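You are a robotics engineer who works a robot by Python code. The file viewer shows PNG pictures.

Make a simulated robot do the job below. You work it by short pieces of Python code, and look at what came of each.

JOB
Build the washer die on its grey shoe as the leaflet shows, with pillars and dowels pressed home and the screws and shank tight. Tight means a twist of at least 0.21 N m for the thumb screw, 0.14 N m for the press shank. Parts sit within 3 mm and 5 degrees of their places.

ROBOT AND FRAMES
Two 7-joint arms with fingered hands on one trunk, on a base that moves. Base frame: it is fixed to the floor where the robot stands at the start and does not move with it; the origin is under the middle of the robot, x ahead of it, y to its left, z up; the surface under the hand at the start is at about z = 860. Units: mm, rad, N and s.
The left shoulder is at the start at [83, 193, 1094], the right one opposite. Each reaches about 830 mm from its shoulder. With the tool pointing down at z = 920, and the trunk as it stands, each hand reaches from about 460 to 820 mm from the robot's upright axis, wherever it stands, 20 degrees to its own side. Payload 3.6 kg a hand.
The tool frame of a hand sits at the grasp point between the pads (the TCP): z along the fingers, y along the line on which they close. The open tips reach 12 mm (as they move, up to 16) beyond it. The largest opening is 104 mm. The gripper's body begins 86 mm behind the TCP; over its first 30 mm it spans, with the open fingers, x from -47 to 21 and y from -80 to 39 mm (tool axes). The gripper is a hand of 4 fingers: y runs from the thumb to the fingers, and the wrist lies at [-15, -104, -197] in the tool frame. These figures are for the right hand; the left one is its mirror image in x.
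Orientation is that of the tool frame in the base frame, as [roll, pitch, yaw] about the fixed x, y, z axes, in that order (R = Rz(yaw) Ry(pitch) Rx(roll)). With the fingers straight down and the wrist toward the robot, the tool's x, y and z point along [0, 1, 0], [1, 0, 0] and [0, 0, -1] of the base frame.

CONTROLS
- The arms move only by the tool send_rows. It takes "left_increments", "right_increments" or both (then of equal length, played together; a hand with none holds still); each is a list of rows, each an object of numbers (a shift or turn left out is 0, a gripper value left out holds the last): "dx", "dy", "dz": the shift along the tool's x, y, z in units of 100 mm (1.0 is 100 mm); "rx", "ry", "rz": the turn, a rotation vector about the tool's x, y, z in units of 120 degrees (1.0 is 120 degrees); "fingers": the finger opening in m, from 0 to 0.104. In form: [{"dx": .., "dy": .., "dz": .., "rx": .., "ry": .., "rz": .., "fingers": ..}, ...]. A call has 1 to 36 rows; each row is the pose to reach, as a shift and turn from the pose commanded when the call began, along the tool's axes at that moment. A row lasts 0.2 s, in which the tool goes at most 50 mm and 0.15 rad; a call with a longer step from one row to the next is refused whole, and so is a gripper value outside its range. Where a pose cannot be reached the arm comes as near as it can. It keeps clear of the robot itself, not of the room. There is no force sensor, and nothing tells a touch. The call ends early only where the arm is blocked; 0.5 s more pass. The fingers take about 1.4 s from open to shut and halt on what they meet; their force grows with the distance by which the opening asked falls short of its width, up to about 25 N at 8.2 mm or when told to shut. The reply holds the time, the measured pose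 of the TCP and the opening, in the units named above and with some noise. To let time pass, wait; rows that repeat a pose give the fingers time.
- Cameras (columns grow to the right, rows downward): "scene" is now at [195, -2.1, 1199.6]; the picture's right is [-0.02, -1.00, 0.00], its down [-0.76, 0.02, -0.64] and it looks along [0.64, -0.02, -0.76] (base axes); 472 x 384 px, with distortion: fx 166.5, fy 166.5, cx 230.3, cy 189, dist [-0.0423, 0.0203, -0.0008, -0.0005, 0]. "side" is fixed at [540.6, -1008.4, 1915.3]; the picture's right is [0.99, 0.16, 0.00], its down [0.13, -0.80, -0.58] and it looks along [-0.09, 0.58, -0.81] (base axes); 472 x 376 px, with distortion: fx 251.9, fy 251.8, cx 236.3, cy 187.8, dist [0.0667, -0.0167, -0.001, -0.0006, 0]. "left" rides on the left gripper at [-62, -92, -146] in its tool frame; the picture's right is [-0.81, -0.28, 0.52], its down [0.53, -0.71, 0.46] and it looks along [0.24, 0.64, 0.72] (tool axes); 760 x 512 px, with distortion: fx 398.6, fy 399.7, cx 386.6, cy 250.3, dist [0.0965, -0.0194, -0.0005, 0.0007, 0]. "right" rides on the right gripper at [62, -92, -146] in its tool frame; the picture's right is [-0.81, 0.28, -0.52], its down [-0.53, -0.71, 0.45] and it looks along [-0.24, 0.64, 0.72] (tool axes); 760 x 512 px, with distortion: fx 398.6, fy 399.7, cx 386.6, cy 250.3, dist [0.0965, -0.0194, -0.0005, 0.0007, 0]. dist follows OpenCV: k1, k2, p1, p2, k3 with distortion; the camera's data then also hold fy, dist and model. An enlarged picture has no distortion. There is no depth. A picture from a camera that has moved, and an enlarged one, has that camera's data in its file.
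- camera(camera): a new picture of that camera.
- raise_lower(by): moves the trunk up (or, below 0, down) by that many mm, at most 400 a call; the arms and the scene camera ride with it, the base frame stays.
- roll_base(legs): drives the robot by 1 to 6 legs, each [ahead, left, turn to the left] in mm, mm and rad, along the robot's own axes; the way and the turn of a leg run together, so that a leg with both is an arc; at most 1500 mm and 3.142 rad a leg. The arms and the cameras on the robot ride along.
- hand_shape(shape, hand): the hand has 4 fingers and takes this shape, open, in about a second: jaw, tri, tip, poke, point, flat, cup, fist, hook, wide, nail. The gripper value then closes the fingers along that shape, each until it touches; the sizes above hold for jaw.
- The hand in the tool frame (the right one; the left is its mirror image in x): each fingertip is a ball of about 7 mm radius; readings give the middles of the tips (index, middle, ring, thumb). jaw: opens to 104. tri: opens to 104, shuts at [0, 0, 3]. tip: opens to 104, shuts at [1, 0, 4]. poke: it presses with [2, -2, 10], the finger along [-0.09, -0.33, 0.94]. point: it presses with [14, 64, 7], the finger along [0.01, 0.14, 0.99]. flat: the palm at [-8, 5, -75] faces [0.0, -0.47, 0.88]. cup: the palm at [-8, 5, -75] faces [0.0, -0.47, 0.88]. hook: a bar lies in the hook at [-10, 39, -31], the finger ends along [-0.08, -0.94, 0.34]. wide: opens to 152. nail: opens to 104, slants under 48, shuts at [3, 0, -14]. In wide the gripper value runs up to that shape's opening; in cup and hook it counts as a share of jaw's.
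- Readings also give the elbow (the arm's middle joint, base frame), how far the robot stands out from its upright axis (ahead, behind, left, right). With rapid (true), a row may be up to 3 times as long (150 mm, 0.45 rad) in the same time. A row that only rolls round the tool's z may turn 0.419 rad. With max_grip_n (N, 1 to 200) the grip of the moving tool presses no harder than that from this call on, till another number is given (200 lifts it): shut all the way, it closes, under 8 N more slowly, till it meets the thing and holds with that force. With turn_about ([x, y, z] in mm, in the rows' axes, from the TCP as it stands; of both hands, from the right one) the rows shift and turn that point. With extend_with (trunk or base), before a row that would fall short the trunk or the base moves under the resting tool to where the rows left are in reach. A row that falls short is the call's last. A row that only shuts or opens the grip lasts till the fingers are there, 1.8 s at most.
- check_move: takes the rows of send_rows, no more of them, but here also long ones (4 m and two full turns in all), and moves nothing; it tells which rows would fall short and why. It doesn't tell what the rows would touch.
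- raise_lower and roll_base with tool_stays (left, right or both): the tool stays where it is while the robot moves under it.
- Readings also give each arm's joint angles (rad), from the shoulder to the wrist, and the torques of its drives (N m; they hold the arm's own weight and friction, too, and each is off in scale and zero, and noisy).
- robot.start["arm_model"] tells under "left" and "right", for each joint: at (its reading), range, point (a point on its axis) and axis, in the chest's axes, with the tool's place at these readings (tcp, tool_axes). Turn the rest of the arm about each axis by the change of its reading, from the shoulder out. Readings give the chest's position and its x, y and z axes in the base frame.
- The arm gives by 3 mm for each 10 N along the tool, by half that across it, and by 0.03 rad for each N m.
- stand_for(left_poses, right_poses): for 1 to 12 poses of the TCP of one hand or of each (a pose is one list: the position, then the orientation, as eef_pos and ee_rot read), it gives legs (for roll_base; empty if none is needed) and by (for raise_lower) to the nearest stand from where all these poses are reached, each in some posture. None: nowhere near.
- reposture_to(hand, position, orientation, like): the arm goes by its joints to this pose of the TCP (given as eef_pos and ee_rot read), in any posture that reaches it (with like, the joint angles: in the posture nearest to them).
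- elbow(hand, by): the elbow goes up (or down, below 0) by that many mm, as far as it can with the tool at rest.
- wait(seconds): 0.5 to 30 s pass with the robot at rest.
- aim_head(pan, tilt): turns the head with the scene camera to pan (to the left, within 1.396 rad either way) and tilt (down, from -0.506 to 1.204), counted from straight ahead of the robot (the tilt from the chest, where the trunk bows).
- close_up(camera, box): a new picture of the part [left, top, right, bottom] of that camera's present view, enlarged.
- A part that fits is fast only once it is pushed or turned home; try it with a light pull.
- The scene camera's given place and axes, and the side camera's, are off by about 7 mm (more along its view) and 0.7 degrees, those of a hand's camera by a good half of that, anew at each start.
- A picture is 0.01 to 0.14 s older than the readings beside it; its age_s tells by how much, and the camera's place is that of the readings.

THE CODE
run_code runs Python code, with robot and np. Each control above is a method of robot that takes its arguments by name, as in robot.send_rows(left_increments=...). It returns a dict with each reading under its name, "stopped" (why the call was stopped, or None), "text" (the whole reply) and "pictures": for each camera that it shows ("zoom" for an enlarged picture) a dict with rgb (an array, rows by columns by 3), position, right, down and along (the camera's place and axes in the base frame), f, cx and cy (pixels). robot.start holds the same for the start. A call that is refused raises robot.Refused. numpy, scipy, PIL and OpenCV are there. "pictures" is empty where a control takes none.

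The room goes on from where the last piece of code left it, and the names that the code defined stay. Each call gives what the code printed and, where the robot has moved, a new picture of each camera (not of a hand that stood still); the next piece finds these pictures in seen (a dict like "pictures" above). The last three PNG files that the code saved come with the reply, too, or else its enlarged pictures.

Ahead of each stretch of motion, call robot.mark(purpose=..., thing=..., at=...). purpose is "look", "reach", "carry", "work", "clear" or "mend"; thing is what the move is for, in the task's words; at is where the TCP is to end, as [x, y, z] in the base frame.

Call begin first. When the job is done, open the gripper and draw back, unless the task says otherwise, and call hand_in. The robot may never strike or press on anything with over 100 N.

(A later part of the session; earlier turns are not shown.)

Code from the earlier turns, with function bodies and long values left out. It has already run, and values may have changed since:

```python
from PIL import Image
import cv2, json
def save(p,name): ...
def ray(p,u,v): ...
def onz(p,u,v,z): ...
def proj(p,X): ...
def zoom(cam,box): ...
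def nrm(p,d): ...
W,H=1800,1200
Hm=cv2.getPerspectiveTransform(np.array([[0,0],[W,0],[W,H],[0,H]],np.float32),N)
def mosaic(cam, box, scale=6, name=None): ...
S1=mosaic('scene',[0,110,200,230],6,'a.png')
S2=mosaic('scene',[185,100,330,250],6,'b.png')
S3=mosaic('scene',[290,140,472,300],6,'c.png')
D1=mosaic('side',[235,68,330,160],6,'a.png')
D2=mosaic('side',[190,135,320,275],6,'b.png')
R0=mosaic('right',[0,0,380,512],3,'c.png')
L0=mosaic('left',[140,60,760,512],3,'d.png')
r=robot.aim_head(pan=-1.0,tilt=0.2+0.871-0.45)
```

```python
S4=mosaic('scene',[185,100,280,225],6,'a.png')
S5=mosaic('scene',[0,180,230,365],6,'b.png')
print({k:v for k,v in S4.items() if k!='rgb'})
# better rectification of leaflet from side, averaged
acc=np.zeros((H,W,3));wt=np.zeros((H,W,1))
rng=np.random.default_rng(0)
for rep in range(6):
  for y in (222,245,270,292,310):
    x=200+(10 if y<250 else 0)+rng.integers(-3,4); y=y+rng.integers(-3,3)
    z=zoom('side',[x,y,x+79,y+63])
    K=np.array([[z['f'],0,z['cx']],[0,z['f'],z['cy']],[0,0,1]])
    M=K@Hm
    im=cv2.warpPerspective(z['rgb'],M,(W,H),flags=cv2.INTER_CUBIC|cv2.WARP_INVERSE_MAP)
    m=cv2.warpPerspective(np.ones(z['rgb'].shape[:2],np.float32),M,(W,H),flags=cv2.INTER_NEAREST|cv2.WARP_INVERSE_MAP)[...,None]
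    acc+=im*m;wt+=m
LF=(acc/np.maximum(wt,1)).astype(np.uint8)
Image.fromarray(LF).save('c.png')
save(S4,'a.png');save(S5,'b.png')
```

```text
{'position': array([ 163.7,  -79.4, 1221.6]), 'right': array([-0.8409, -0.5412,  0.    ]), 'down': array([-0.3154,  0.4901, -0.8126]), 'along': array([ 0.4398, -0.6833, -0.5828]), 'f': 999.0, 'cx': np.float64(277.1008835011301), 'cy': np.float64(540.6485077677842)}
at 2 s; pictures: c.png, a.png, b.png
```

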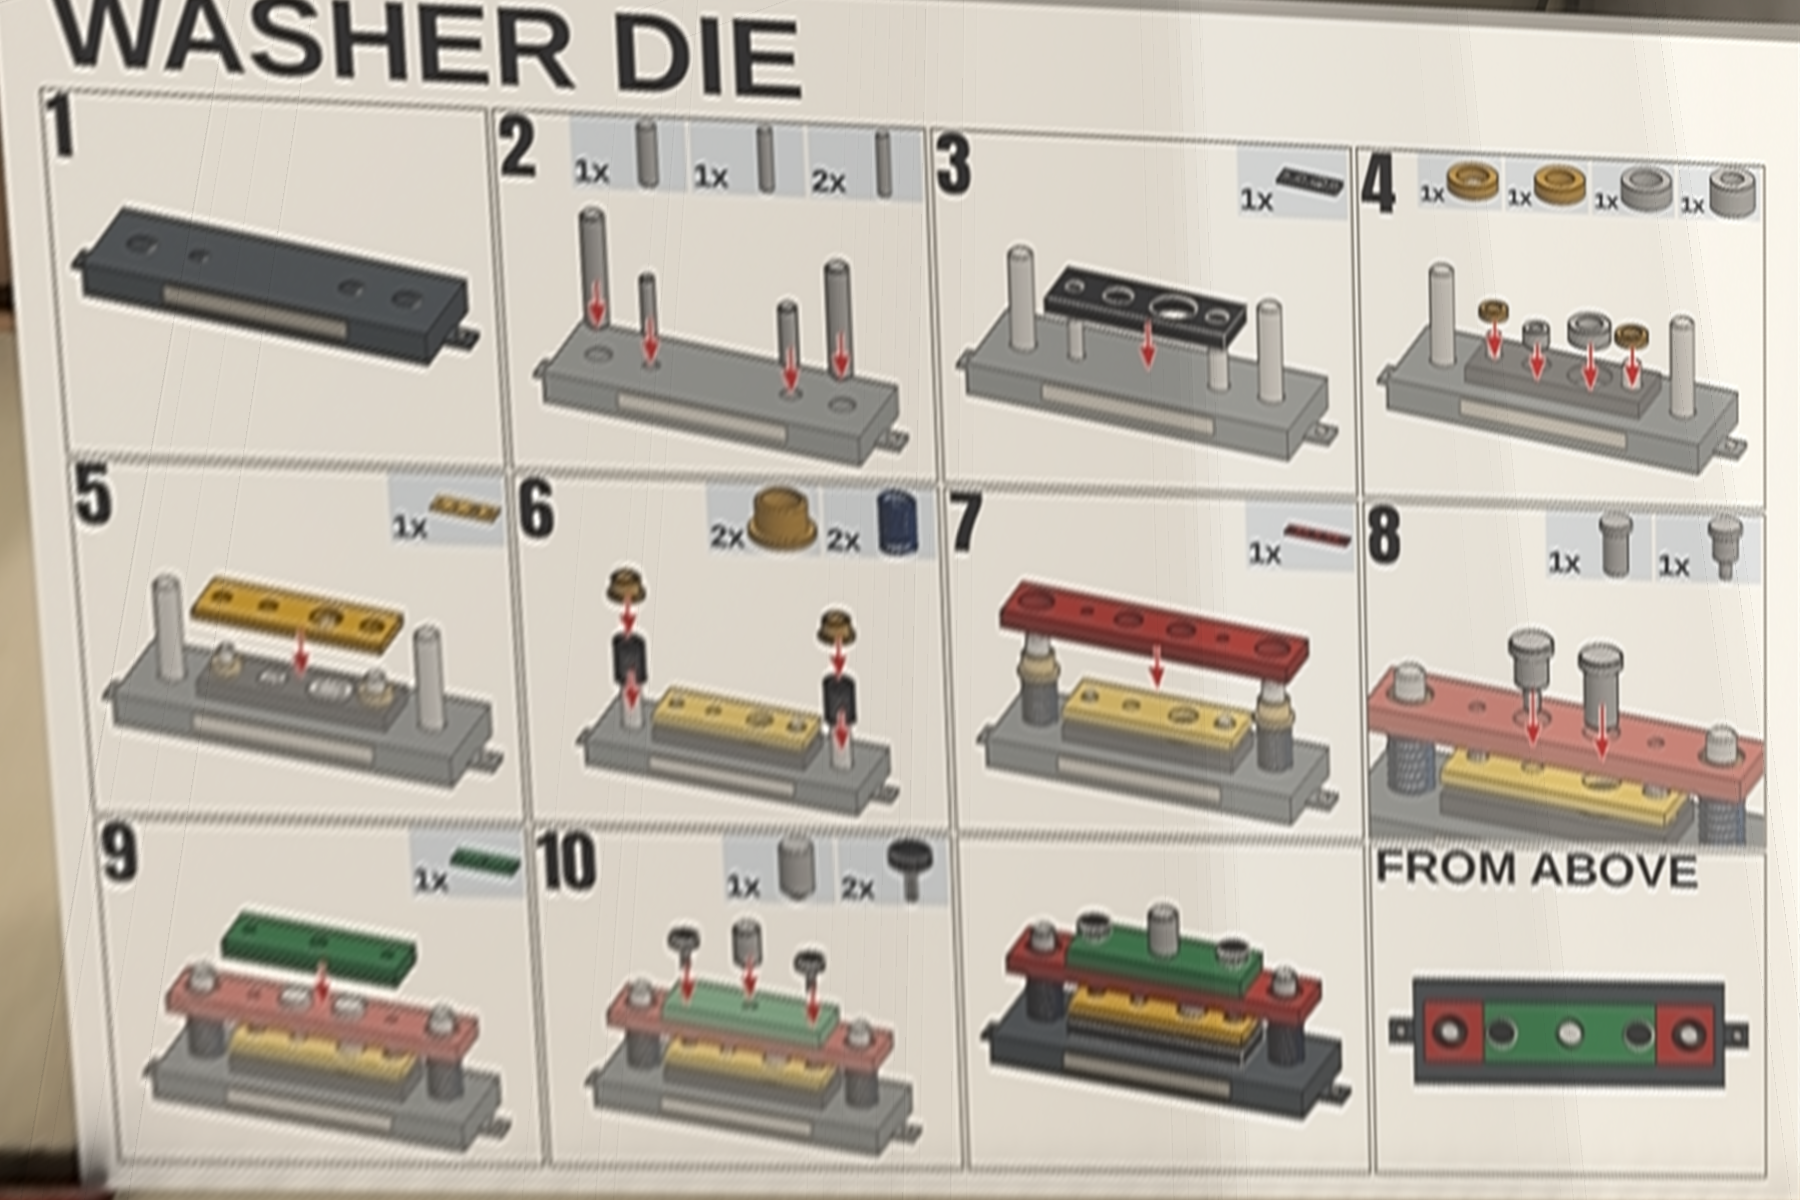

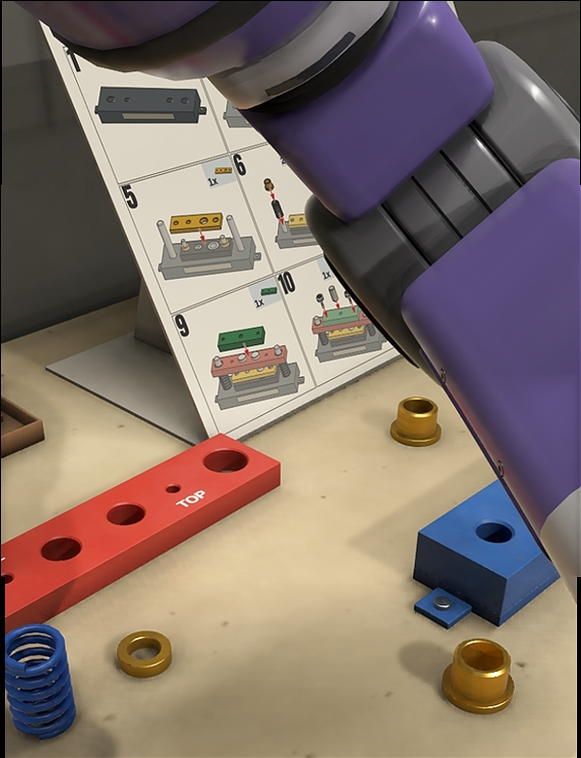

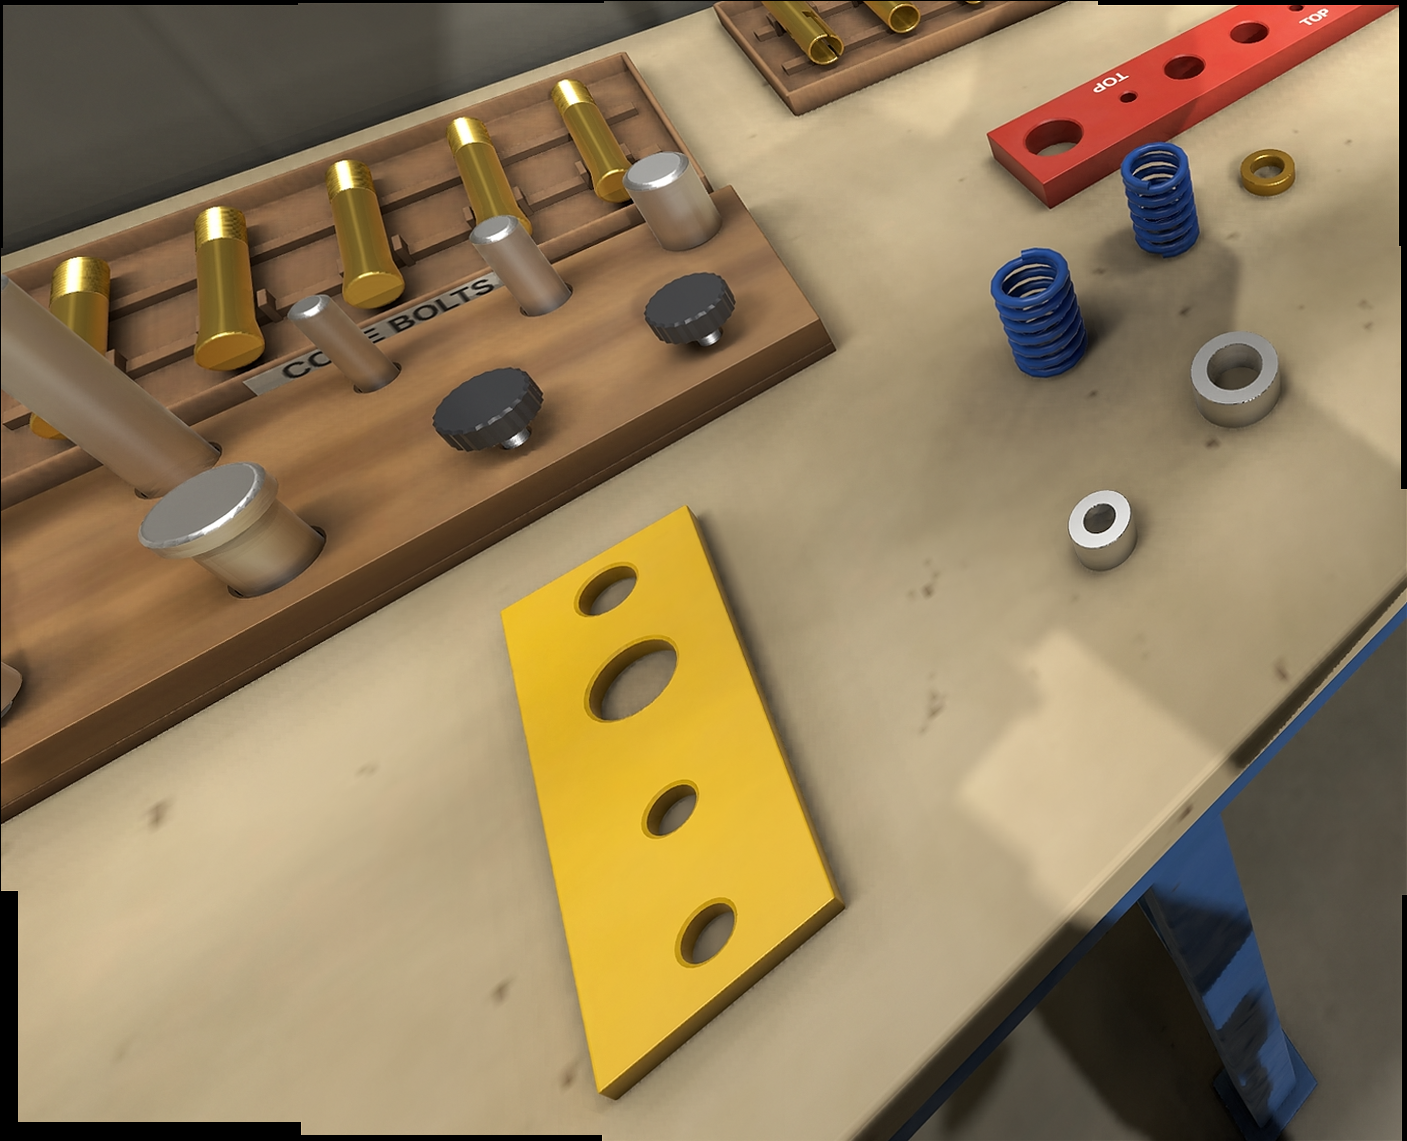

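```python
robot.mark(purpose='look',thing='grey shoe and black die plate',at=[543,221,1110])
r=robot.aim_head(pan=0.6,tilt=0.75)
print(r['head pan, tilt'])
p=robot.camera(camera='scene')['pictures']['scene']; print({k:v for k,v in p.items() if k!='rgb'})
```

```text
[0.6, 0.75]
{'position': array([ 186. ,   50.1, 1209.8]), 'right': array([ 0.5644, -0.8255,  0.    ]), 'down': array([-0.5631, -0.385 , -0.7312]), 'along': array([ 0.6036,  0.4127, -0.6822]), 'f': 166.5, 'cx': 230.3, 'cy': 189.0, 'fy': 166.5, 'dist': array([-0.0423,  0.0203, -0.0008, -0.0005,  0.    ]), 'model': 'radial', 'age_s': 0.023}
at 4 s; pictures: scene, side
```

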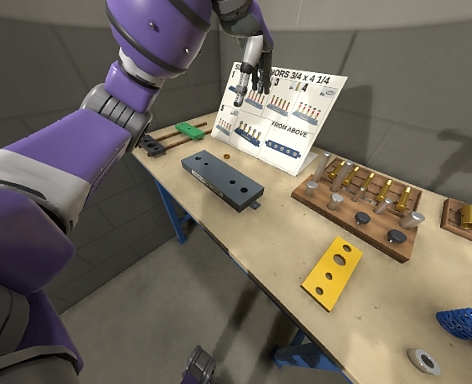

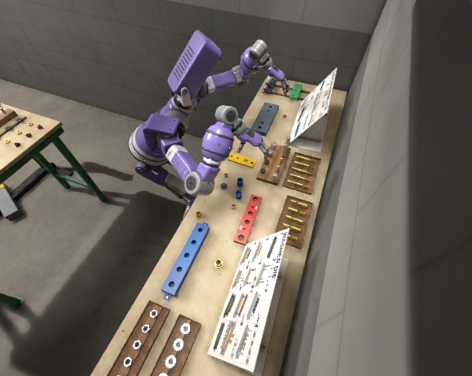

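```python
S6=mosaic('scene',[128,110,272,220],6,'a.png')
S7=mosaic('scene',[285,145,430,315],6,'b.png')
def crop(p,box,s,name=None):
    l,t,r,b=[int(x) for x in box]
    q=dict(p); im=p['rgb'][t:b,l:r]
    q['rgb']=cv2.resize(im,None,fx=s,fy=s,interpolation=cv2.INTER_CUBIC)
    q['f']=p['f']*s; q['cx']=(p['cx']-l+0.5)*s-0.5; q['cy']=(p['cy']-t+0.5)*s-0.5
    if name: save(q,name)
    return q
```

```text
at 4 s; pictures: a.png, b.png
```

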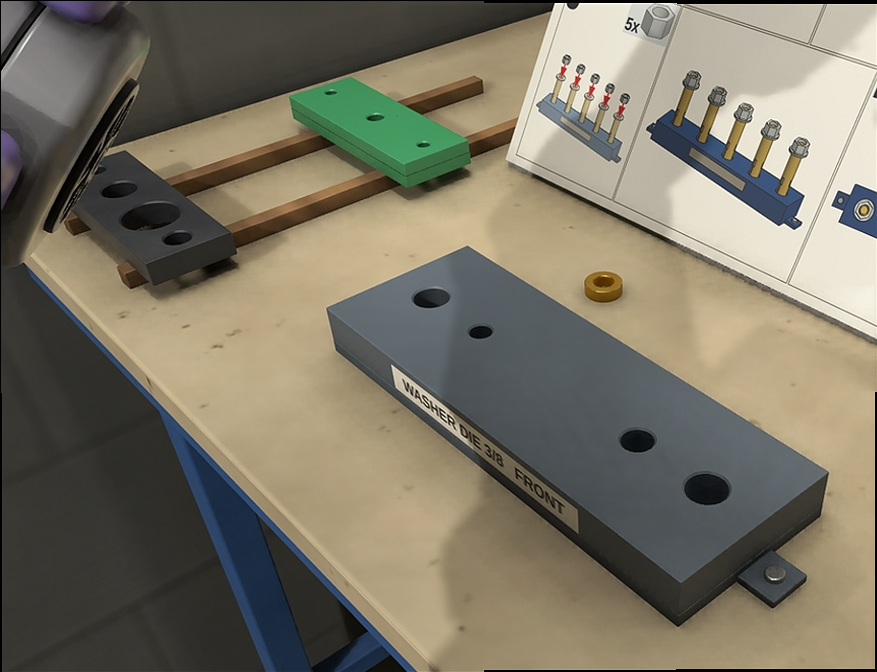

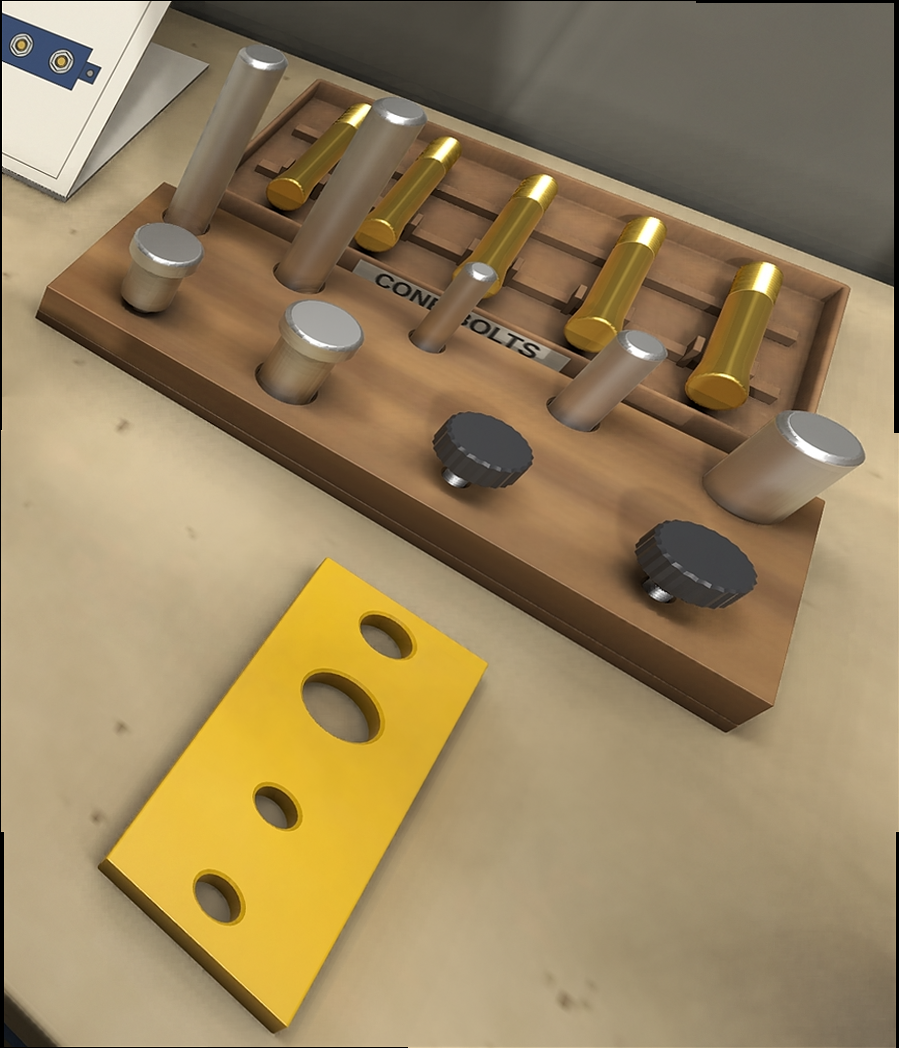

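```python
from scipy.optimize import least_squares
from scipy.spatial.transform import Rotation as Rot
np.set_printoptions(precision=1,suppress=True,linewidth=160)
VIEWS={}
def addview(name,cam,p,obs,sig=1.0):
    R=np.array([p['right'],p['down'],p['along']],float).T
    U,_,Vt=np.linalg.svd(R);R=U@Vt
    VIEWS[name]=dict(cam=cam,p=p,R=R,o=np.array(p['position'],float),obs=dict(obs),sig=sig)
addview('S1','scene',S1,dict(sFL=(285,426),sBL=(467,277),sBR=(1012,354),sFR=(902,527),sFRb=(929,571),sBRb=(1030,399),sFLb=(341,471),hPL=(443,356),hDL=(535,369),hDR=(791,408.5),hPR=(891,424),gFL=(69,175),gBL=(168,119),gBR=(405,149),gFR=(319,208),gL=(142,148.5),gM=(238,161),gR=(337,174),ring1=(683,256)))
addview('S6','scene',S6,dict(sFL=(327,309),sBL=(467,246),sBR=(828,473),sFR=(681,583),sFRb=(679,626),sBRb=(822,515),sFLb=(336,349),hPL=(431.5,297.5),hDL=(481,332),hDR=(637.5,440),hPR=(707.5,488),gFL=(289,95),gBL=(349,76),gBR=(469,143),gFR=(406,168),gL=(330.5,92),gM=(375,117),gR=(423.5,144.5),ring1=(603,281)))
addview('D1','side',D1,dict(sFL=(178,199),sBL=(264,219),sBR=(188,381),sFR=(93,358),sBRb=(184,402),hPL=(211.5,225.5),hDL=(199,250.5),hDR=(163,321),hPR=(149,349),gFL=(355,93),gBL=(400,102),gBR=(369,177),gFR=(321,167),gL=(374,104),gM=(361.5,133),gR=(348,163.5),ring1=(296,281),P1=(321,407),P2=(304,448),pu1=(234,443),pu2=(214,490)))
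addview('L0','left',L0,dict(sBL=(540,1157),sBR=(1381,968),hPR=(1329,1198),hDR=(1147.5,1227),hDL=(745,1289),gFL=(60,1182),gBR=(322,978),gFR=(308,1116),gL=(94,1109),gM=(187,1082),gR=(288,1053),P1=(1454,243),P2=(1707,137),pu1=(1648,553),rBL=(1370,421),rFL=(1536,728),rFLb=(1539,751)),1.5)
addview('S2','scene',S2,dict(P1=(137,85),P2=(256,97),Dw1=(368,212),Dw2=(484,224),shank=(598,246),pu1=(135,285),pu2=(275,302),sc1=(416,344),sc2=(561,362),rBL=(127,235),rFL=(60,367),rFR=(632,444),rBR=(624,292),rFRb=(621,476),rFLb=(66,400),y1=(351,488),y2=(475,508),y3=(431,837),y4=(273,804),yA=(407,523),yB=(394.5,591.5),yC=(376,689.5),yD=(358.5,778.5),dieS=(752,780)))
addview('R0','right',R0,dict(P1=(226,62),P2=(392,215),Dw1=(523,477),Dw2=(665,604),shank=(797,733),pu2=(216,520),sc1=(407,711),sc2=(589,868),rFR=(613,1031),rBR=(848,789),rFRb=(598,1050),y1=(141,858),y2=(301,999),yA=(160,969),dBL=(1001,1092)),1.5)
addview('D2','side',D2,dict(P1=(589,14),P2=(573,55),Dw1=(548,139),Dw2=(530,183),shank=(512,233),pu1=(503,49),pu2=(484,97),sc1=(460,158),sc2=(436,211),rFR=(398,250),rFRb=(397,265),rBR=(524,283),rBL=(603,79),y1=(399,150),y2=(378,190),yA=(372.5,166),yB=(334,154),yC=(287,138),yD=(249,126),dieS=(215.5,234),dieL=(201,301),ring2=(261,424),bush1=(52,467),bush2=(172,761),sp1=(300,266),sp2=(290,341),dBL=(433,373),dFL=(369,354),dFR=(260,632),dBR=(332,654),dA=(392,384),dB=(375,430),dC=(360.5,468),dD=(341.5,519.5),dE=(325.5,561),dF=(306,615)))
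addview('S3','scene',S3,dict(dBL=(218,142),dBR=(817,203),dFR=(887,295),dA=(282,187),dB=(386,198),dC=(475,207),dD=(589,220),dE=(680,229.5),dF=(794,242),dieS=(116.5,538),dieL=(328,531),ring2=(497,372),sp1=(200,301),sp2=(393,289)))
addview('S5','scene',S5,dict(y1=(501,612),y2=(687,505),y3=(838,893),y4=(598,1091),yA=(605.5,589),yB=(631,678),yC=(670,809),yD=(706,932),Dw1=(310,307),Dw2=(494,230),shank=(655,171),pu2=(203,503),sc1=(487,400),sc2=(689,301),rFR=(821,320),rFRb=(836,349),rBR=(731,185),dieS=(1100,516),dieL=(1235,368),ring2=(1267,166),dA=(1054,136),dB=(1128,97),dC=(1184,67),dD=(1249,32),dBL=(987,133),dFL=(1046,181)))
addview('S4','scene',S4,dict(bush1=(482,657),bush2=(417,407),ring2=(145,648),dF=(226,461),dE=(173,489),dD=(126,514),dC=(61,548),dBR=(221,433),dFR=(280,462)))
addview('S7','scene',S7,dict(P1=(262,57),P2=(400,111),Dw1=(480,272),Dw2=(643,346),shank=(820,437),pu1=(166,243),pu2=(323,324),sc1=(484,442),sc2=(697,555),rBL=(165,183),rFL=(47,289),rFLb=(36,316),rFR=(773,706),rFRb=(727,732),rBR=(825,503),y1=(328,558),y2=(488,664),y3=(287,1027),y4=(105,859),yA=(388,635),yB=(343,706),yC=(277.5,806),yD=(219,897)))
CAMS=['scene','side','left','right']
CORR={c:np.zeros(6) for c in CAMS}; PTS={}; VC={}
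LEVEL=[['sFL','sBL','sBR','sFR','hPL','hDL','hDR','hPR'],['sFRb','sBRb','sFLb','rFRb','rFLb'],['rBL','rFL','rFR','rBR'],['y1','y2','y3','y4','yA','yB','yC','yD'],['dBL','dBR','dFR','dFL','dA','dB','dC','dD','dE','dF'],['gFL','gBL','gBR','gFR','gL','gM','gR'],['P1','P2'],['sc1','sc2']]
EXTRA=[]
def campose(v,c,vc=None):
    R=v['R']@Rot.from_rotvec(c[:3]).as_matrix(); o=v['o']+v['R']@c[3:]
    if vc is not None:
        R=Rot.from_rotvec(vc[:3]).as_matrix()@R; o=o+vc[3:]
    return R,o
def tri(rays):
    A=np.zeros((3,3));b=np.zeros(3)
    for o,d in rays:
        M=np.eye(3)-np.outer(d,d);A+=M;b+=M@o
    return np.linalg.solve(A,b)
def BA(verbose=True):
    cnt={}
    for v in VIEWS.values():
        for k,uv in v['obs'].items(): cnt.setdefault(k,[]).append(ray(v['p'],*uv))
    names=[k for k in cnt if len(cnt[k])>=2]
    ix={k:i for i,k in enumerate(names)}
    vn=list(VIEWS)
    x0=np.concatenate([CORR[c] for c in CAMS]+[VC.get(n,np.zeros(6)) for n in vn]+[PTS.get(k,tri(cnt[k])) for k in names])
    nv=len(vn)
    pre={n:([ix[k] for k in VIEWS[n]['obs'] if k in ix],np.array([uv for k,uv in VIEWS[n]['obs'].items() if k in ix],float).reshape(-1,2)) for n in vn}
    def res(x,detail=False):
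        C={c:x[6*i:6*i+6] for i,c in enumerate(CAMS)}; V=x[24:24+6*nv].reshape(-1,6); P=x[24+6*nv:].reshape(-1,3)
        out=[];det={}
        for j,n in enumerate(vn):
            v=VIEWS[n];R,o=campose(v,C[v['cam']],V[j]); ii,uv=pre[n]
            c=(P[ii]-o)@R;p=v['p']
            e=np.stack([p['f']*c[:,0]/c[:,2]+p['cx'],p['f']*c[:,1]/c[:,2]+p['cy']],1)-uv
            det[n]=e; out.append(e.ravel()/v['sig'])
            s=v.get('vs',1.0)*(0.05 if v['cam']=='side' else 1)
            out.append(V[j]/(s*np.array([.0007]*3+[.3]*3)))
        for c in CAMS:
            s=1 if c in('scene','side') else .55
            out.append(C[c]/(s*np.array([.008,.008,.008,4,4,7])))
        for g in LEVEL:
            z=np.array([P[ix[k],2] for k in g if k in ix])
            if len(z)>1: out.append((z-z.mean())/0.15)
        for fn in EXTRA: out.append(np.atleast_1d(fn(C,{k:P[i] for k,i in ix.items()})))
        return det if detail else np.concatenate(out)
    s=least_squares(res,x0,loss='soft_l1',f_scale=2,x_scale='jac')
    x=s.x
    for i,c in enumerate(CAMS): CORR[c]=x[6*i:6*i+6].copy()
    for j,n in enumerate(vn): VC[n]=x[24+6*j:30+6*j].copy()
    for k,i in ix.items(): PTS[k]=x[24+6*nv+3*i:27+6*nv+3*i].copy()
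    if verbose:
        det=res(x,True)
        for n in vn:
            e=np.linalg.norm(det[n],axis=1);ks=[k for k in VIEWS[n]['obs'] if k in ix]
            if len(e): print(n,'rms %.2f'%np.sqrt((e**2).mean()),[(k,round(a,1)) for k,a in zip(ks,e) if a>3*VIEWS[n]['sig']],end='; ')
        print()
        for c in CAMS: print(c,np.degrees(CORR[c][:3]).round(2).tolist(),CORR[c][3:].round(2).tolist())
BA()
for k,v in PTS.items(): print(k,v,end='  ')
```

```text
S1 rms 0.52 []; S6 rms 1.29 [('gFR', np.float64(3.6))]; D1 rms 0.80 []; L0 rms 1.07 []; S2 rms 0.83 []; R0 rms 1.06 []; D2 rms 1.32 [('rBR', np.float64(5.4))]; S3 rms 0.72 []; S5 rms 1.55 [('sc1', np.float64(4.1)), ('sc2', np.float64(4.0))]; S4 rms 0.83 []; S7 rms 1.20 []; 
scene [-0.64, 0.36, -0.03] [9.66, 2.0, -3.02]
side [0.14, -0.2, 0.16] [-0.22, -2.51, -7.23]
left [0.06, 0.25, -0.21] [-0.39, 0.57, -4.26]
right [-0.11, -0.07, -0.33] [-0.57, 1.22, 2.73]
sFL [490.  445.8 890.6]  sBL [587.  424.8 890.6]  sBR [526.9 151.5 890.6]  sFR [430.1 172.8 890.6]  sFRb [430.  172.7 861.4]  sBRb [527.7 151.4 861.4]  sFLb [490.3 446.5 861.4]  hPL [531.6 404.6 890.6]  hDL [522.  359.2 890.6]  hDR [495.1 238.1 890.6]  hPR [485.2 193.  890.6]  gFL [678.8 684.1 890.8]  gBL [733.  672.8 890.8]  gBR [699.  520.  890.8]  gFR [645.  531.4 890.8]  gL [702.8 664.  890.8]  gM [689.3 603.1 890.8]  gR [675.6 541.9 890.8]  ring1 [629.5 352.1 869.3]  P1 [651.2  38.5 977.6]  P2 [638.9 -16.1 977.6]  pu1 [579.6  41.5 919.3]  pu2 [566.  -23.2 918.7]  rBL [677.8  55.8 881.7]  rFL [566.1  80.7 881.7]  rFLb [566.3  80.6 861.4]  Dw1 [627.2 -70.9 925.2]  Dw2 [ 614.6 -125.8  925.7]  shank [ 603.2 -180.4  921. ]  sc1 [552.4 -87.9 903.9]  sc2 [ 538.2 -152.2  903.9]  rFR [ 508.1 -183.2  881.7]  rBR [ 619.8 -207.8  881.8]  rFRb [ 507.9 -183.2  861.3]  y1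 [495.2 -55.7 870.4]  y2 [ 481.6 -109.5  870.4]  y3 [330.9 -71.  870.3]  y4 [344.5 -16.6 870.4]  yA [473.4 -78.5 870.4]  yB [436.4 -69.  870.4]  yC [389.9 -57.  870.4]  yD [353.  -47.5 870.4]  dieS [ 346.6 -186.2  876.1]  dBL [ 551.4 -303.9  877.6]  dieL [ 346.9 -261.5  877. ]  ring2 [ 418.7 -370.7  868.8]  bush1 [ 263.  -444.6  883. ]  bush2 [ 404.3 -661.1  881.6]  sp1 [ 428.6 -234.   907.3]  sp2 [ 432.8 -311.4  907.1]  dFL [ 497.1 -295.1  877.7]  dFR [ 449.2 -551.9  877.6]  dBR [ 503.5 -563.3  877.7]  dA [ 519.8 -321.2  877.7]  dB [ 511.5 -366.3  877.6]  dC [ 504.6 -404.   877.7]  dD [ 495.6 -451.6  877.7]  dE [ 488.5 -488.8  877.7]  dF [ 480.1 -534.8  877.6]
at 4 s; pictures: none, as the robot has not moved
```

```python
from scipy.ndimage import map_coordinates, gaussian_filter
def corr(p,cam,name=None):
    R=np.array([p['right'],p['down'],p['along']],float).T
    U,_,Vt=np.linalg.svd(R);R=U@Vt
    R,o=campose(dict(R=R,o=np.array(p['position'],float)),CORR[cam],VC.get(name))
    q=dict(p);q.update(right=R[:,0],down=R[:,1],along=R[:,2],position=o);return q
def CV(n): return corr(VIEWS[n]['p'],VIEWS[n]['cam'],n)
def ortho(p,c,half,res=0.2,grid=5):
    # top view on plane z=c[2]; image up=+x, left=+y
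    hx,hy=(half,half) if np.isscalar(half) else half
    xs=c[0]+hx-np.arange(int(2*hx/res))*res; ys=c[1]+hy-np.arange(int(2*hy/res))*res
    X,Y=np.meshgrid(xs,ys,indexing='ij')
    P=np.stack([X.ravel(),Y.ravel(),np.full(X.size,c[2])],1)
    uv=proj(p,P).astype(np.float32)
    im=cv2.remap(p['rgb'],uv[:,0].reshape(X.shape),uv[:,1].reshape(X.shape),cv2.INTER_CUBIC)
    if grid:
        for k in range(-int(max(hx,hy)//grid),int(max(hx,hy)//grid)+1):
            a=int(round((hy+k*grid)/res)); b=int(round((hx+k*grid)/res))
            cv2.line(im,(a,int(hx/res)-4),(a,int(hx/res)+4),(255,0,255),1); cv2.line(im,(int(hy/res)-4,b),(int(hy/res)+4,b),(255,0,255),1)
    return im
def tile(ims,n,name):
    h=max(i.shape[0] for i in ims);w=max(i.shape[1] for i in ims)
    out=np.zeros((h*((len(ims)+n-1)//n),w*n,3),np.uint8)
    for k,i in enumerate(ims): out[k//n*h:k//n*h+i.shape[0],k%n*w:k%n*w+i.shape[1]]=i
    Image.fromarray(out).save(name)
def radial(p,c,rmax=25):
    im=p['rgb'].astype(float); rs=np.arange(2,rmax,0.1); th=np.linspace(0,2*np.pi,72,endpoint=False)
    P=np.stack([c[0]+np.outer(rs,np.cos(th)).ravel(),c[1]+np.outer(rs,np.sin(th)).ravel(),np.full(rs.size*72,c[2])],1)
    uv=proj(p,P)
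    v=np.stack([map_coordinates(im[...,k],[uv[:,1],uv[:,0]],order=1) for k in range(3)],1).reshape(len(rs),72,3)
    g=np.median(np.linalg.norm(v[2:]-v[:-2],axis=2),1)
    from scipy.signal import find_peaks
    pk,pr=find_peaks(g,prominence=g.max()*0.15)
    return [(round(float(2*rs[1:-1][i]),1),round(float(g[i]))) for i in pk]
lst=[('hPR','L0'),('hDR','L0'),('hDL','S6'),('hPL','S6'),('P1','L0'),('P2','R0'),('Dw1','R0'),('Dw2','R0'),('shank','R0'),('pu1','L0'),('pu2','R0'),('sc1','R0'),('yA','S2'),('yB','S2'),('yC','S2'),('yD','S2'),('dieS','S2'),('dieL','S3'),('ring1','S6'),('ring2','S3'),('sp1','S3'),('bush1','S4'),('bush2','D2'),('dA','S3'),('dB','S3'),('dC','S3'),('dD','S3'),('dF','S3'),('gL','L0'),('gM','L0')]
ims=[]
for k,n in lst:
    print(k,radial(CV(n),PTS[k]))
    im=ortho(CV(n),PTS[k],22,0.2);cv2.putText(im,k,(3,15),0,0.5,(0,255,0));ims.append(im)
tile(ims,6,'a.png')
```

```text
hPR [(20.8, 18), (22.2, 21), (23.0, 21)]
hDR [(16.4, 19), (18.4, 22)]
hDL [(12.4, 17)]
hPL [(20.6, 19)]
P1 [(16.0, 20), (19.6, 8)]
P2 [(19.6, 16)]
Dw1 [(8.4, 15), (12.0, 8)]
Dw2 [(14.0, 16), (16.0, 12)]
shank [(20.4, 11), (25.2, 18)]
pu1 [(26.2, 41)]
pu2 [(26.2, 18)]
sc1 [(28.2, 26)]
yA [(16.0, 19), (18.6, 20)]
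yB [(23.4, 24), (25.8, 16)]
yC [(12.0, 34), (14.6, 25)]
yD [(12.4, 36), (14.8, 30)]
dieS [(10.8, 37), (11.6, 35), (21.6, 19)]
dieL [(21.4, 10), (22.8, 8), (34.8, 6)]
ring1 [(12.6, 11), (24.4, 12)]
ring2 [(17.8, 20), (27.4, 20)]
sp1 [(7.0, 15), (10.0, 14), (11.2, 11), (13.6, 9), (14.2, 10), (20.6, 11), (31.4, 13)]
bush1 [(21.6, 8), (27.8, 26)]
bush2 [(23.0, 37)]
dA [(29.6, 11)]
dB [(9.0, 26)]
dC [(24.0, 23)]
dD [(23.8, 19)]
dF [(30.0, 13)]
gL [(7.6, 13)]
gM [(12.0, 15)]
at 4 s; pictures: a.png
```

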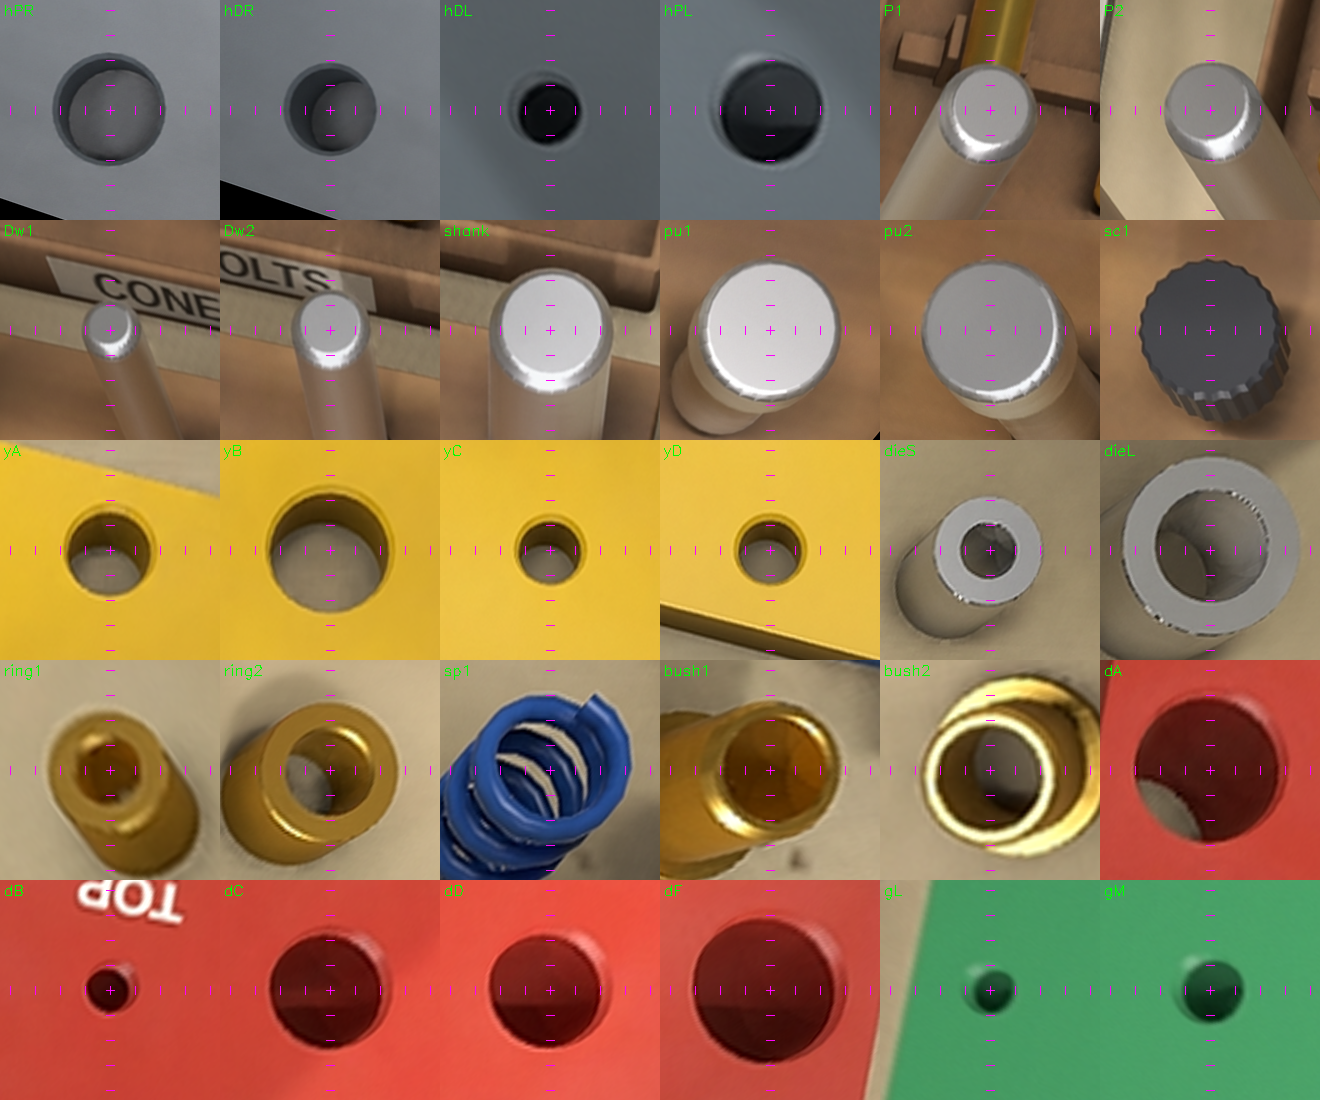

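```python
AM=robot.start['arm_model']
ST=dict(r)   # latest readings
def RT(psi,lean=0,side=0):
    # fingers down, thumb->fingers heading psi (deg); lean>0 tips the fingers forward
    return (Rot.from_euler('z',psi+90,degrees=True)*Rot.from_euler('x',180,degrees=True)*Rot.from_euler('x',-lean,degrees=True)*Rot.from_euler('y',side,degrees=True)).as_matrix()
def rodr(a,t):
    K=np.array([[0,-a[2],a[1]],[a[2],0,-a[0]],[-a[1],a[0],0]]);return np.eye(3)+np.sin(t)*K+(1-np.cos(t))*K@K
def chest(s=None):
    s=s or ST; return np.array(s['chest position']),np.array(s['chest axes']).T
def FK(h,q,ch=None):
    m=AM[h];o,C=ch or chest();R=C.copy();t=o.copy();pts=[];ax=[]
    for i in range(7):
        a=np.array(m['axis'][i]);a=a/np.linalg.norm(a);p=np.array(m['point'][i])
        pts.append(R@p+t);ax.append(R@a)
        Ri=rodr(a,q[i]-m['at'][i]); t=t+R@(p-Ri@p);R=R@Ri
    P=R@np.array(m['tcp'])+t;Rt=R@np.array(m['tool_axes']).T
    J=np.array([np.r_[np.cross(ax[i],P-pts[i]),ax[i]] for i in range(7)]).T
    return P,Rt,J,np.array(pts)
def IK(h,P,R,q0=None,ch=None,margin=0.05):
    q=np.array(q0 if q0 is not None else ST[h+'_joint angles'],float);rg=np.array(AM[h]['range']);lo,hi=rg[:,0]+margin,rg[:,1]-margin
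    q=np.clip(q,lo,hi)
    for it in range(80):
        p,r_,J,pts=FK(h,q,ch)
        e=np.r_[(P-p)/300,Rot.from_matrix(R@r_.T).as_rotvec()];J=J.copy();J[:3]/=300
        if np.linalg.norm(e)<1e-3:return q,True
        free=np.ones(7,bool)
        for _ in range(3):
            Jf=J*free;dq=Jf.T@np.linalg.solve(Jf@Jf.T+0.003*np.eye(6),e)
            bad=((q<=lo+1e-6)&(dq<0))|((q>=hi-1e-6)&(dq>0))
            if not (bad&free).any():break
            free&=~bad
        q=np.clip(q+dq*min(1,0.3/max(1e-9,abs(dq).max())),lo,hi)
    return q,False
def psirange(h,P,ch=None,lean=0):
    P=np.array(P,float);ok=[]
    for sg in(1,-1):
        q=None
        for ps in range(0,sg*190,sg*10):
            q2,o=IK(h,P,RT(ps,lean),q,ch)
            if o: ok.append(ps);q=q2
    ok=sorted(set(ok))
    if not ok:return None
    segs=[[ok[0],ok[0]]]
    for a in ok[1:]:
        if a-segs[-1][1]<=10:segs[-1][1]=a
        else:segs.append([a,a])
    return segs
print(FK('left',ST['left_joint angles'])[0],FK('right',ST['right_joint angles'])[0])
print(RT(0).T)
for k,z in [('P1',965),('P1',1060),('Dw2',915),('hPL',970),('hPL',1010),('hDL',910),('hDR',910),('hPR',970),('ring1',865),('gM',880),('dieS',870),('dieL',870),('ring2',865),('yB',866),('sp1',890),('bush1',875),('bush2',875),('dC',870),('sc2',900)]:
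    P=[*PTS[k][:2],z];print(k,z,'L',psirange('left',P),'R',psirange('right',P))
# table front edge & others
c6=CV('S6');c3=CV('S3');c1=CV('S1')
print('edge',onz(c1,0,620,861.4),onz(c1,700,735,861.4),onz(c3,0,790,861.4),onz(c3,900,965,861.4))
for z in(886,888,890):print('black',z,[onz(c6,*uv,z) for uv in[(146,262),(231,233),(126,151),(177,237),(151,214),(119,188.5)]])
cD=CV('D1');print(tri([ray(c6,146,262),ray(cD,175,139)]),tri([ray(c6,231,233),ray(cD,214,146)]),tri([ray(c6,177,237),ray(cD,191,129)]))
print('leaflet',onz(c1,480,156,863),onz(c1,1176,222,863))
```

```text
[ 541.8  222.1 1111.1] [ 478.8 -226.9 1107.2]
[[ 0.  1.  0.]
 [ 1. -0.  0.]
 [ 0. -0. -1.]]
P1 965 L [[-90, 80]] R [[-60, 40]]
P1 1060 L [[-80, 70]] R [[-50, 30]]
Dw2 915 L [[-90, 40]] R [[-120, 30]]
hPL 970 L [[-110, 150]] R None
hPL 1010 L [[-100, 130]] R None
hDL 910 L [[-170, 150]] R None
hDR 910 L [[-180, 120]] R [[0, 70]]
hPR 970 L [[-180, 120]] R [[-20, 70]]
ring1 865 L [[-70, 120]] R None
gM 880 L None R None
dieS 870 L [[-180, 10]] R [[-180, -80]]
dieL 870 L [[-140, -30]] R [[-180, -100], [50, 80]]
ring2 865 L None R [[-180, 10], [30, 90]]
yB 866 L [[-180, 90]] R [[-180, 60]]
sp1 890 L [[-140, 0]] R [[-180, -40], [10, 30]]
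bush1 875 L None R [[-180, -170], [0, 90]]
bush2 875 L None R [[-160, -30], [10, 30]]
dC 870 L None R [[-180, 10]]
sc2 900 L [[-130, 40]] R [[-180, 40]]
edge [415.2 529.9 861.4] [359.1 236.  861.4] [ 269.4 -128.8  861.4] [ 216.6 -374.7  861.4]
black 886 [array([467.4, 579. , 886. ]), array([519.8, 564.1, 886. ]), array([554.1, 717.6, 886. ]), array([497.2, 588.1, 886. ]), array([506.5, 626.2, 886. ]), array([516.3, 673.2, 886. ])]
black 888 [array([465.6, 575.7, 888. ]), array([517.7, 560.9, 888. ]), array([551.8, 713.4, 888. ]), array([495.3, 584.7, 888. ]), array([504.5, 622.6, 888. ]), array([514.3, 669.3, 888. ])]
black 890 [array([463.9, 572.4, 890. ]), array([515.7, 557.6, 890. ]), array([549.6, 709.2, 890. ]), array([493.4, 581.3, 890. ]), array([502.5, 618.9, 890. ]), array([512.2, 665.4, 890. ])]
[474.9 590.7 874.3] [521.8 566.4 882.8] [492.9 580.7 890.6]
leaflet [736.6 519.5 863. ] [662.6  98.  863. ]
at 4 s; pictures: none, as the robot has not moved
```

```python
LOG=[]
def meas(h,s=None):
    s=s or ST; return np.array(s[h+'_eef_pos'],float),Rot.from_euler('xyz',s[h+'_ee_rot']).as_matrix()
CMD={h:[meas(h,robot.start)[0],RT(0),0.104] for h in('left','right')}
def upd(r):
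    global ST
    ST=dict(r);LOG.append({k:v for k,v in r.items() if k not in('pictures','text')});return r
def show(h):
    P,R=meas(h);c=CMD[h]
    print(h,'t',ST['t'],'pos',P,'err',P-c[0],'roterr(deg)',np.degrees(Rot.from_matrix(R@c[1].T).as_rotvec()).round(2).tolist(),'w',ST[h+'_gripper_width'],'stopped',ST.get('stopped'))
    print('  tips',ST[h+'_fingertips'],'q',ST[h+'_joint angles'],'tq',ST[h+'_joint torques'])
def W(p=None,R=None,g=None,v=200,r=25,hold=0): return dict(p=p,R=R,g=g,v=v,r=r,hold=hold)
def plan(h,wps,acc=450,wmax=0.62):
    P0,R0_,g0=CMD[h];P=[np.array(P0,float)];Rs=[R0_];G=[g0]
    for w in wps:
        P.append(P[-1] if w['p'] is None else np.array(w['p'],float));Rs.append(Rs[-1] if w['R'] is None else w['R']);G.append(G[-1] if w['g'] is None else w['g'])
    n=len(wps);K=200/wmax
    rv=[Rot.from_matrix(Rs[i+1]@Rs[i].T).as_rotvec() for i in range(n)]
    L=[max(np.linalg.norm(P[i+1]-P[i]),K*np.linalg.norm(rv[i]),1e-3) for i in range(n)]
    S=np.r_[0,np.cumsum(L)]
    rr=[0]+[min(wps[i]['r'],L[i]/2,L[i+1]/2) for i in range(n-1)]+[0]
    def lin(s):
        i=min(n-1,max(0,np.searchsorted(S,s)-1));f=np.clip((s-S[i])/L[i],0,1)
        return P[i]+f*(P[i+1]-P[i]),Rot.from_rotvec(f*rv[i]).as_matrix()@Rs[i],G[i]+f*(G[i+1]-G[i]),i
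    def at(s):
        p,R,g,i=lin(s)
        for j in range(1,n):
            if rr[j]>0 and abs(s-S[j])<rr[j]:
                f=(s-S[j]+rr[j])/(2*rr[j]);a=lin(S[j]-rr[j]);b=lin(S[j]+rr[j])
                p=(1-f)**2*a[0]+2*f*(1-f)*P[j]+f*f*b[0]
                va=Rot.from_matrix(a[1]@Rs[j].T).as_rotvec();vb=Rot.from_matrix(b[1]@Rs[j].T).as_rotvec()
                R=Rot.from_rotvec((1-f)**2*va+f*f*vb).as_matrix()@Rs[j]
        return p,R,g,i
    ss=np.linspace(0,S[-1],600);ds=ss[1]
    v=np.array([wps[lin(s)[3]]['v'] for s in ss],float);v[0]=min(v[0],25);v[-1]=min(v[-1],15)
    for i in range(1,600):v[i]=min(v[i],np.sqrt(v[i-1]**2+2*acc*ds))
    for i in range(598,-1,-1):v[i]=min(v[i],np.sqrt(v[i+1]**2+2*acc*ds))
    T=np.r_[0,np.cumsum(ds/(0.5*(v[1:]+v[:-1])))];N=max(1,int(np.ceil(T[-1]/0.2-0.2)))
    out=[at(np.interp(T[-1]*k/N,T,ss))[:3] for k in range(1,N+1)]
    return out+[out[-1]]*wps[-1]['hold']
def torows(h,poses):
    P0,R0_,g0=CMD[h];rows=[]
    for p,R,g in poses:
        d=R0_.T@(np.array(p)-P0)/100;w=Rot.from_matrix(R0_.T@R).as_rotvec()/np.radians(120)
        row=dict(dx=d[0],dy=d[1],dz=d[2],rx=w[0],ry=w[1],rz=w[2])
        if abs(g-g0)>1e-7 or any('fingers' in x for x in rows): row['fingers']=g
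        rows.append({k:float(round(x,6)) for k,x in row.items()})
    return rows
def check(h,wps):
    ps=plan(h,wps);idx=np.unique(np.linspace(0,len(ps)-1,min(36,len(ps))).round().astype(int))
    t=robot.check_move(**{h+'_increments':torows(h,[ps[i] for i in idx])})['text'];print(len(ps),'rows:',t);return t
def play(paths,**kw):
    n=max(len(p) for p in paths.values());paths={h:p+[p[-1]]*(n-len(p)) for h,p in paths.items()}
    for a in range(0,n,36):
        r=upd(robot.send_rows(**{h+'_increments':torows(h,p[a:a+36]) for h,p in paths.items()},**kw))
        for h,p in paths.items(): CMD[h]=list(p[a:a+36][-1])
        if r['stopped']:
            print('STOPPED',r['stopped']);print(r['text'][:600]);break
    return r
def go(h,wps,quiet=False,**kw):
    r=play({h:plan(h,wps)},**kw)
    if not quiet: show(h)
    return r
def grip(h,g,n=None,rows=1,quiet=False):
    r=play({h:[(CMD[h][0],CMD[h][1],g)]*rows},**({'max_grip_n':n} if n else {}))
    if not quiet: show(h)
    return r
def mark(purpose,thing,at): robot.mark(purpose=purpose,thing=thing,at=[float(round(x,1)) for x in at])
mark('reach','thick dowel',[614.6,-125.8,915])
upd(robot.hand_shape(shape='tri',hand='left'));show('left')
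check('left',[W([590,0,1060],RT(-25)),W([614.6,-125.8,1000],RT(-35)),W([614.6,-125.8,915])])
```

```text
left t 4.6 pos [ 543.3  221.  1110.4] err [0. 0. 0.] roterr(deg) [-0.06, 0.03, 0.01] w 102.0 stopped None
  tips [[-9.2, 58.6, 3.2], [9.0, 59.0, 3.9], [25.2, -7.4, -50.4], [0.1, -60.1, 1.8]] q [2.023, 0.728, -0.625, 1.806, 1.073, -2.011, 0.696] tq [13.73, 0.88, 4.69, 0.59, -0.46, 0.65, -0.11]
14 rows: every row is in reach
left fingertips at the last pose, as now bent (base frame): [[657.0, -166.0, 913.0], [668.0, -152.0, 912.0], [623.0, -101.0, 967.0], [565.0, -91.0, 914.0]]
at 5 s; pictures: scene, side
```

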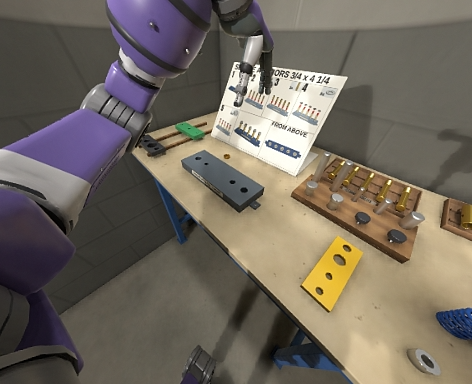

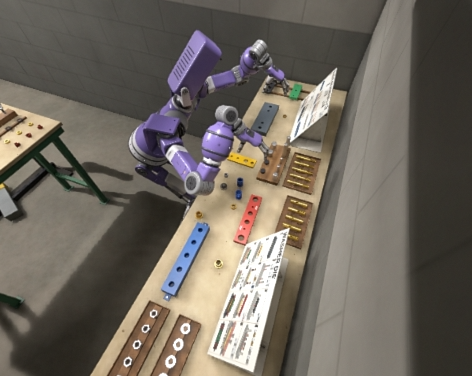

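```python
def tp(P,R,off): return np.array(P,float)+R@np.array(off,float)
Rg=RT(-35);Pg=tp([*PTS['Dw2'][:2],914],Rg,[0,-1.5,0])
mark('reach','thick dowel',Pg)
go('left',[W([600,-30,1060],RT(-25),0.06,r=60),W(Pg+[0,0,90],Rg,0.042,r=40),W(Pg+[0,0,45],v=120)])
print(ST['chest position'],ST['robot x, y, heading'],ST['left_elbow'])
```

```text
left t 7.7 pos [ 612.8 -124.3  960.1] err [-0.6  0.7  1.1] roterr(deg) [-0.24, 0.06, -0.17] w 41.5 stopped None
  tips [[-8.4, 28.1, 4.2], [8.5, 27.6, 4.3], [25.4, -7.1, -55.0], [0.3, -29.3, 2.9]] q [2.046, 0.066, -1.183, 1.264, 1.031, -1.33, 0.513] tq [17.48, -0.4, 5.81, 1.96, -0.4, 0.61, -0.01]
[66.6, 0.4, 1103.3] [-2.2, 0.6, -0.001] [395.9, 187.4, 1075.1]
at 8 s; pictures: scene, left, side
```

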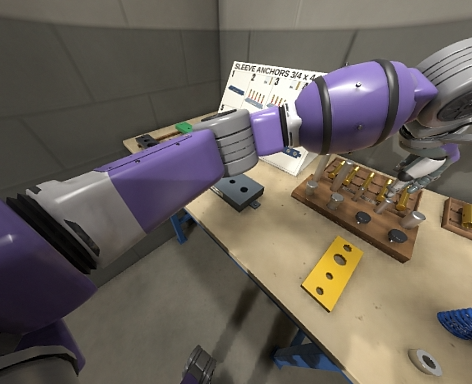

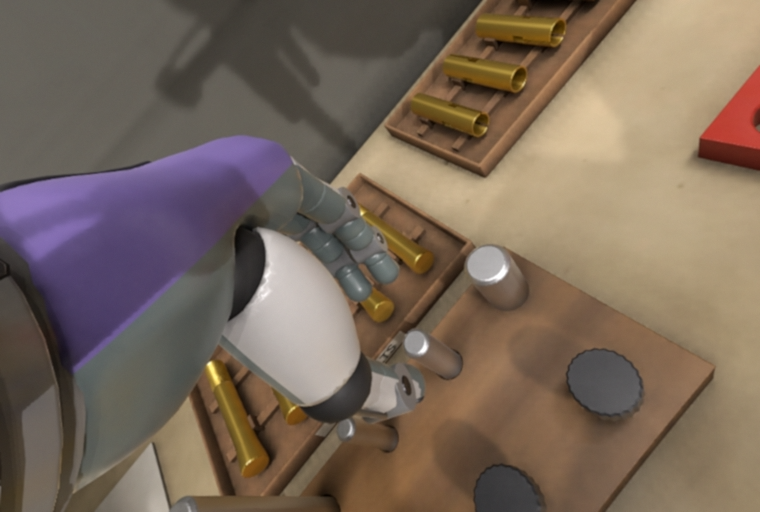

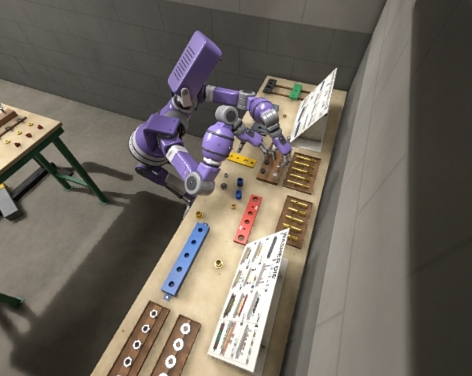

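```python
def tipsW(h,s=None):
    s=s or ST;P,R=meas(h,s);return np.array([P+R@np.array(t) for t in s[h+'_fingertips']])
def circ(c,r,ax=(0,0,1),n=48):
    ax=np.array(ax,float);ax/=np.linalg.norm(ax);a=np.cross(ax,[1,0,0] if abs(ax[0])<.9 else [0,1,0]);a/=np.linalg.norm(a);b=np.cross(ax,a)
    t=np.linspace(0,2*np.pi,n,endpoint=False);return np.array(c)+r*(np.outer(np.cos(t),a)+np.outer(np.sin(t),b))
def dots(im,p,X,col=(255,0,255),r=1):
    for u,v in proj(p,X):
        if abs(u)<1e4 and abs(v)<1e4: cv2.circle(im,(int(round(u*8)),int(round(v*8))),int(r*8),col,-1,cv2.LINE_AA,3)
def ball(im,p,c,r=7,col=(0,255,0)): dots(im,p,circ(c,r,np.array(c)-p['position'],24),col)
def over(p,pts=(),balls=(),name=None,extra=()):
    im=p['rgb'].copy()
    for k in pts:
        dots(im,p,[PTS[k]],(255,0,0),2)
    for b in balls: ball(im,p,b)
    for X in extra: dots(im,p,X)
    if name: Image.fromarray(im).save(name)
    return im
def look(cam,X,s=4):
    # enlarged picture centred on world point X
    b=robot.camera(camera=cam)['pictures'][cam];Hh,Ww=b['rgb'].shape[:2]
    u,v=proj(corr(b,cam),X)[0];w,h=Ww/s,Hh/s
    l=np.clip(u-w/2,0,Ww-w);t=np.clip(v-h/2,0,Hh-h)
    return zoom(cam,[l,t,l+w+.5,t+h+.5])
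L1=mosaic('left',[310,110,760,512],2.5)
over(corr(L1,'left'),PTS,tipsW('left'),'a.png')
z=look('right',tipsW('left').mean(0),2.5);over(corr(z,'right'),PTS,tipsW('left'),'b.png');R1=z
z=look('scene',tipsW('left').mean(0),5);over(corr(z,'scene'),PTS,tipsW('left'),'c.png');S8=z
ST1=dict(ST)
```

```text
at 8 s; pictures: a.png, b.png, c.png
```

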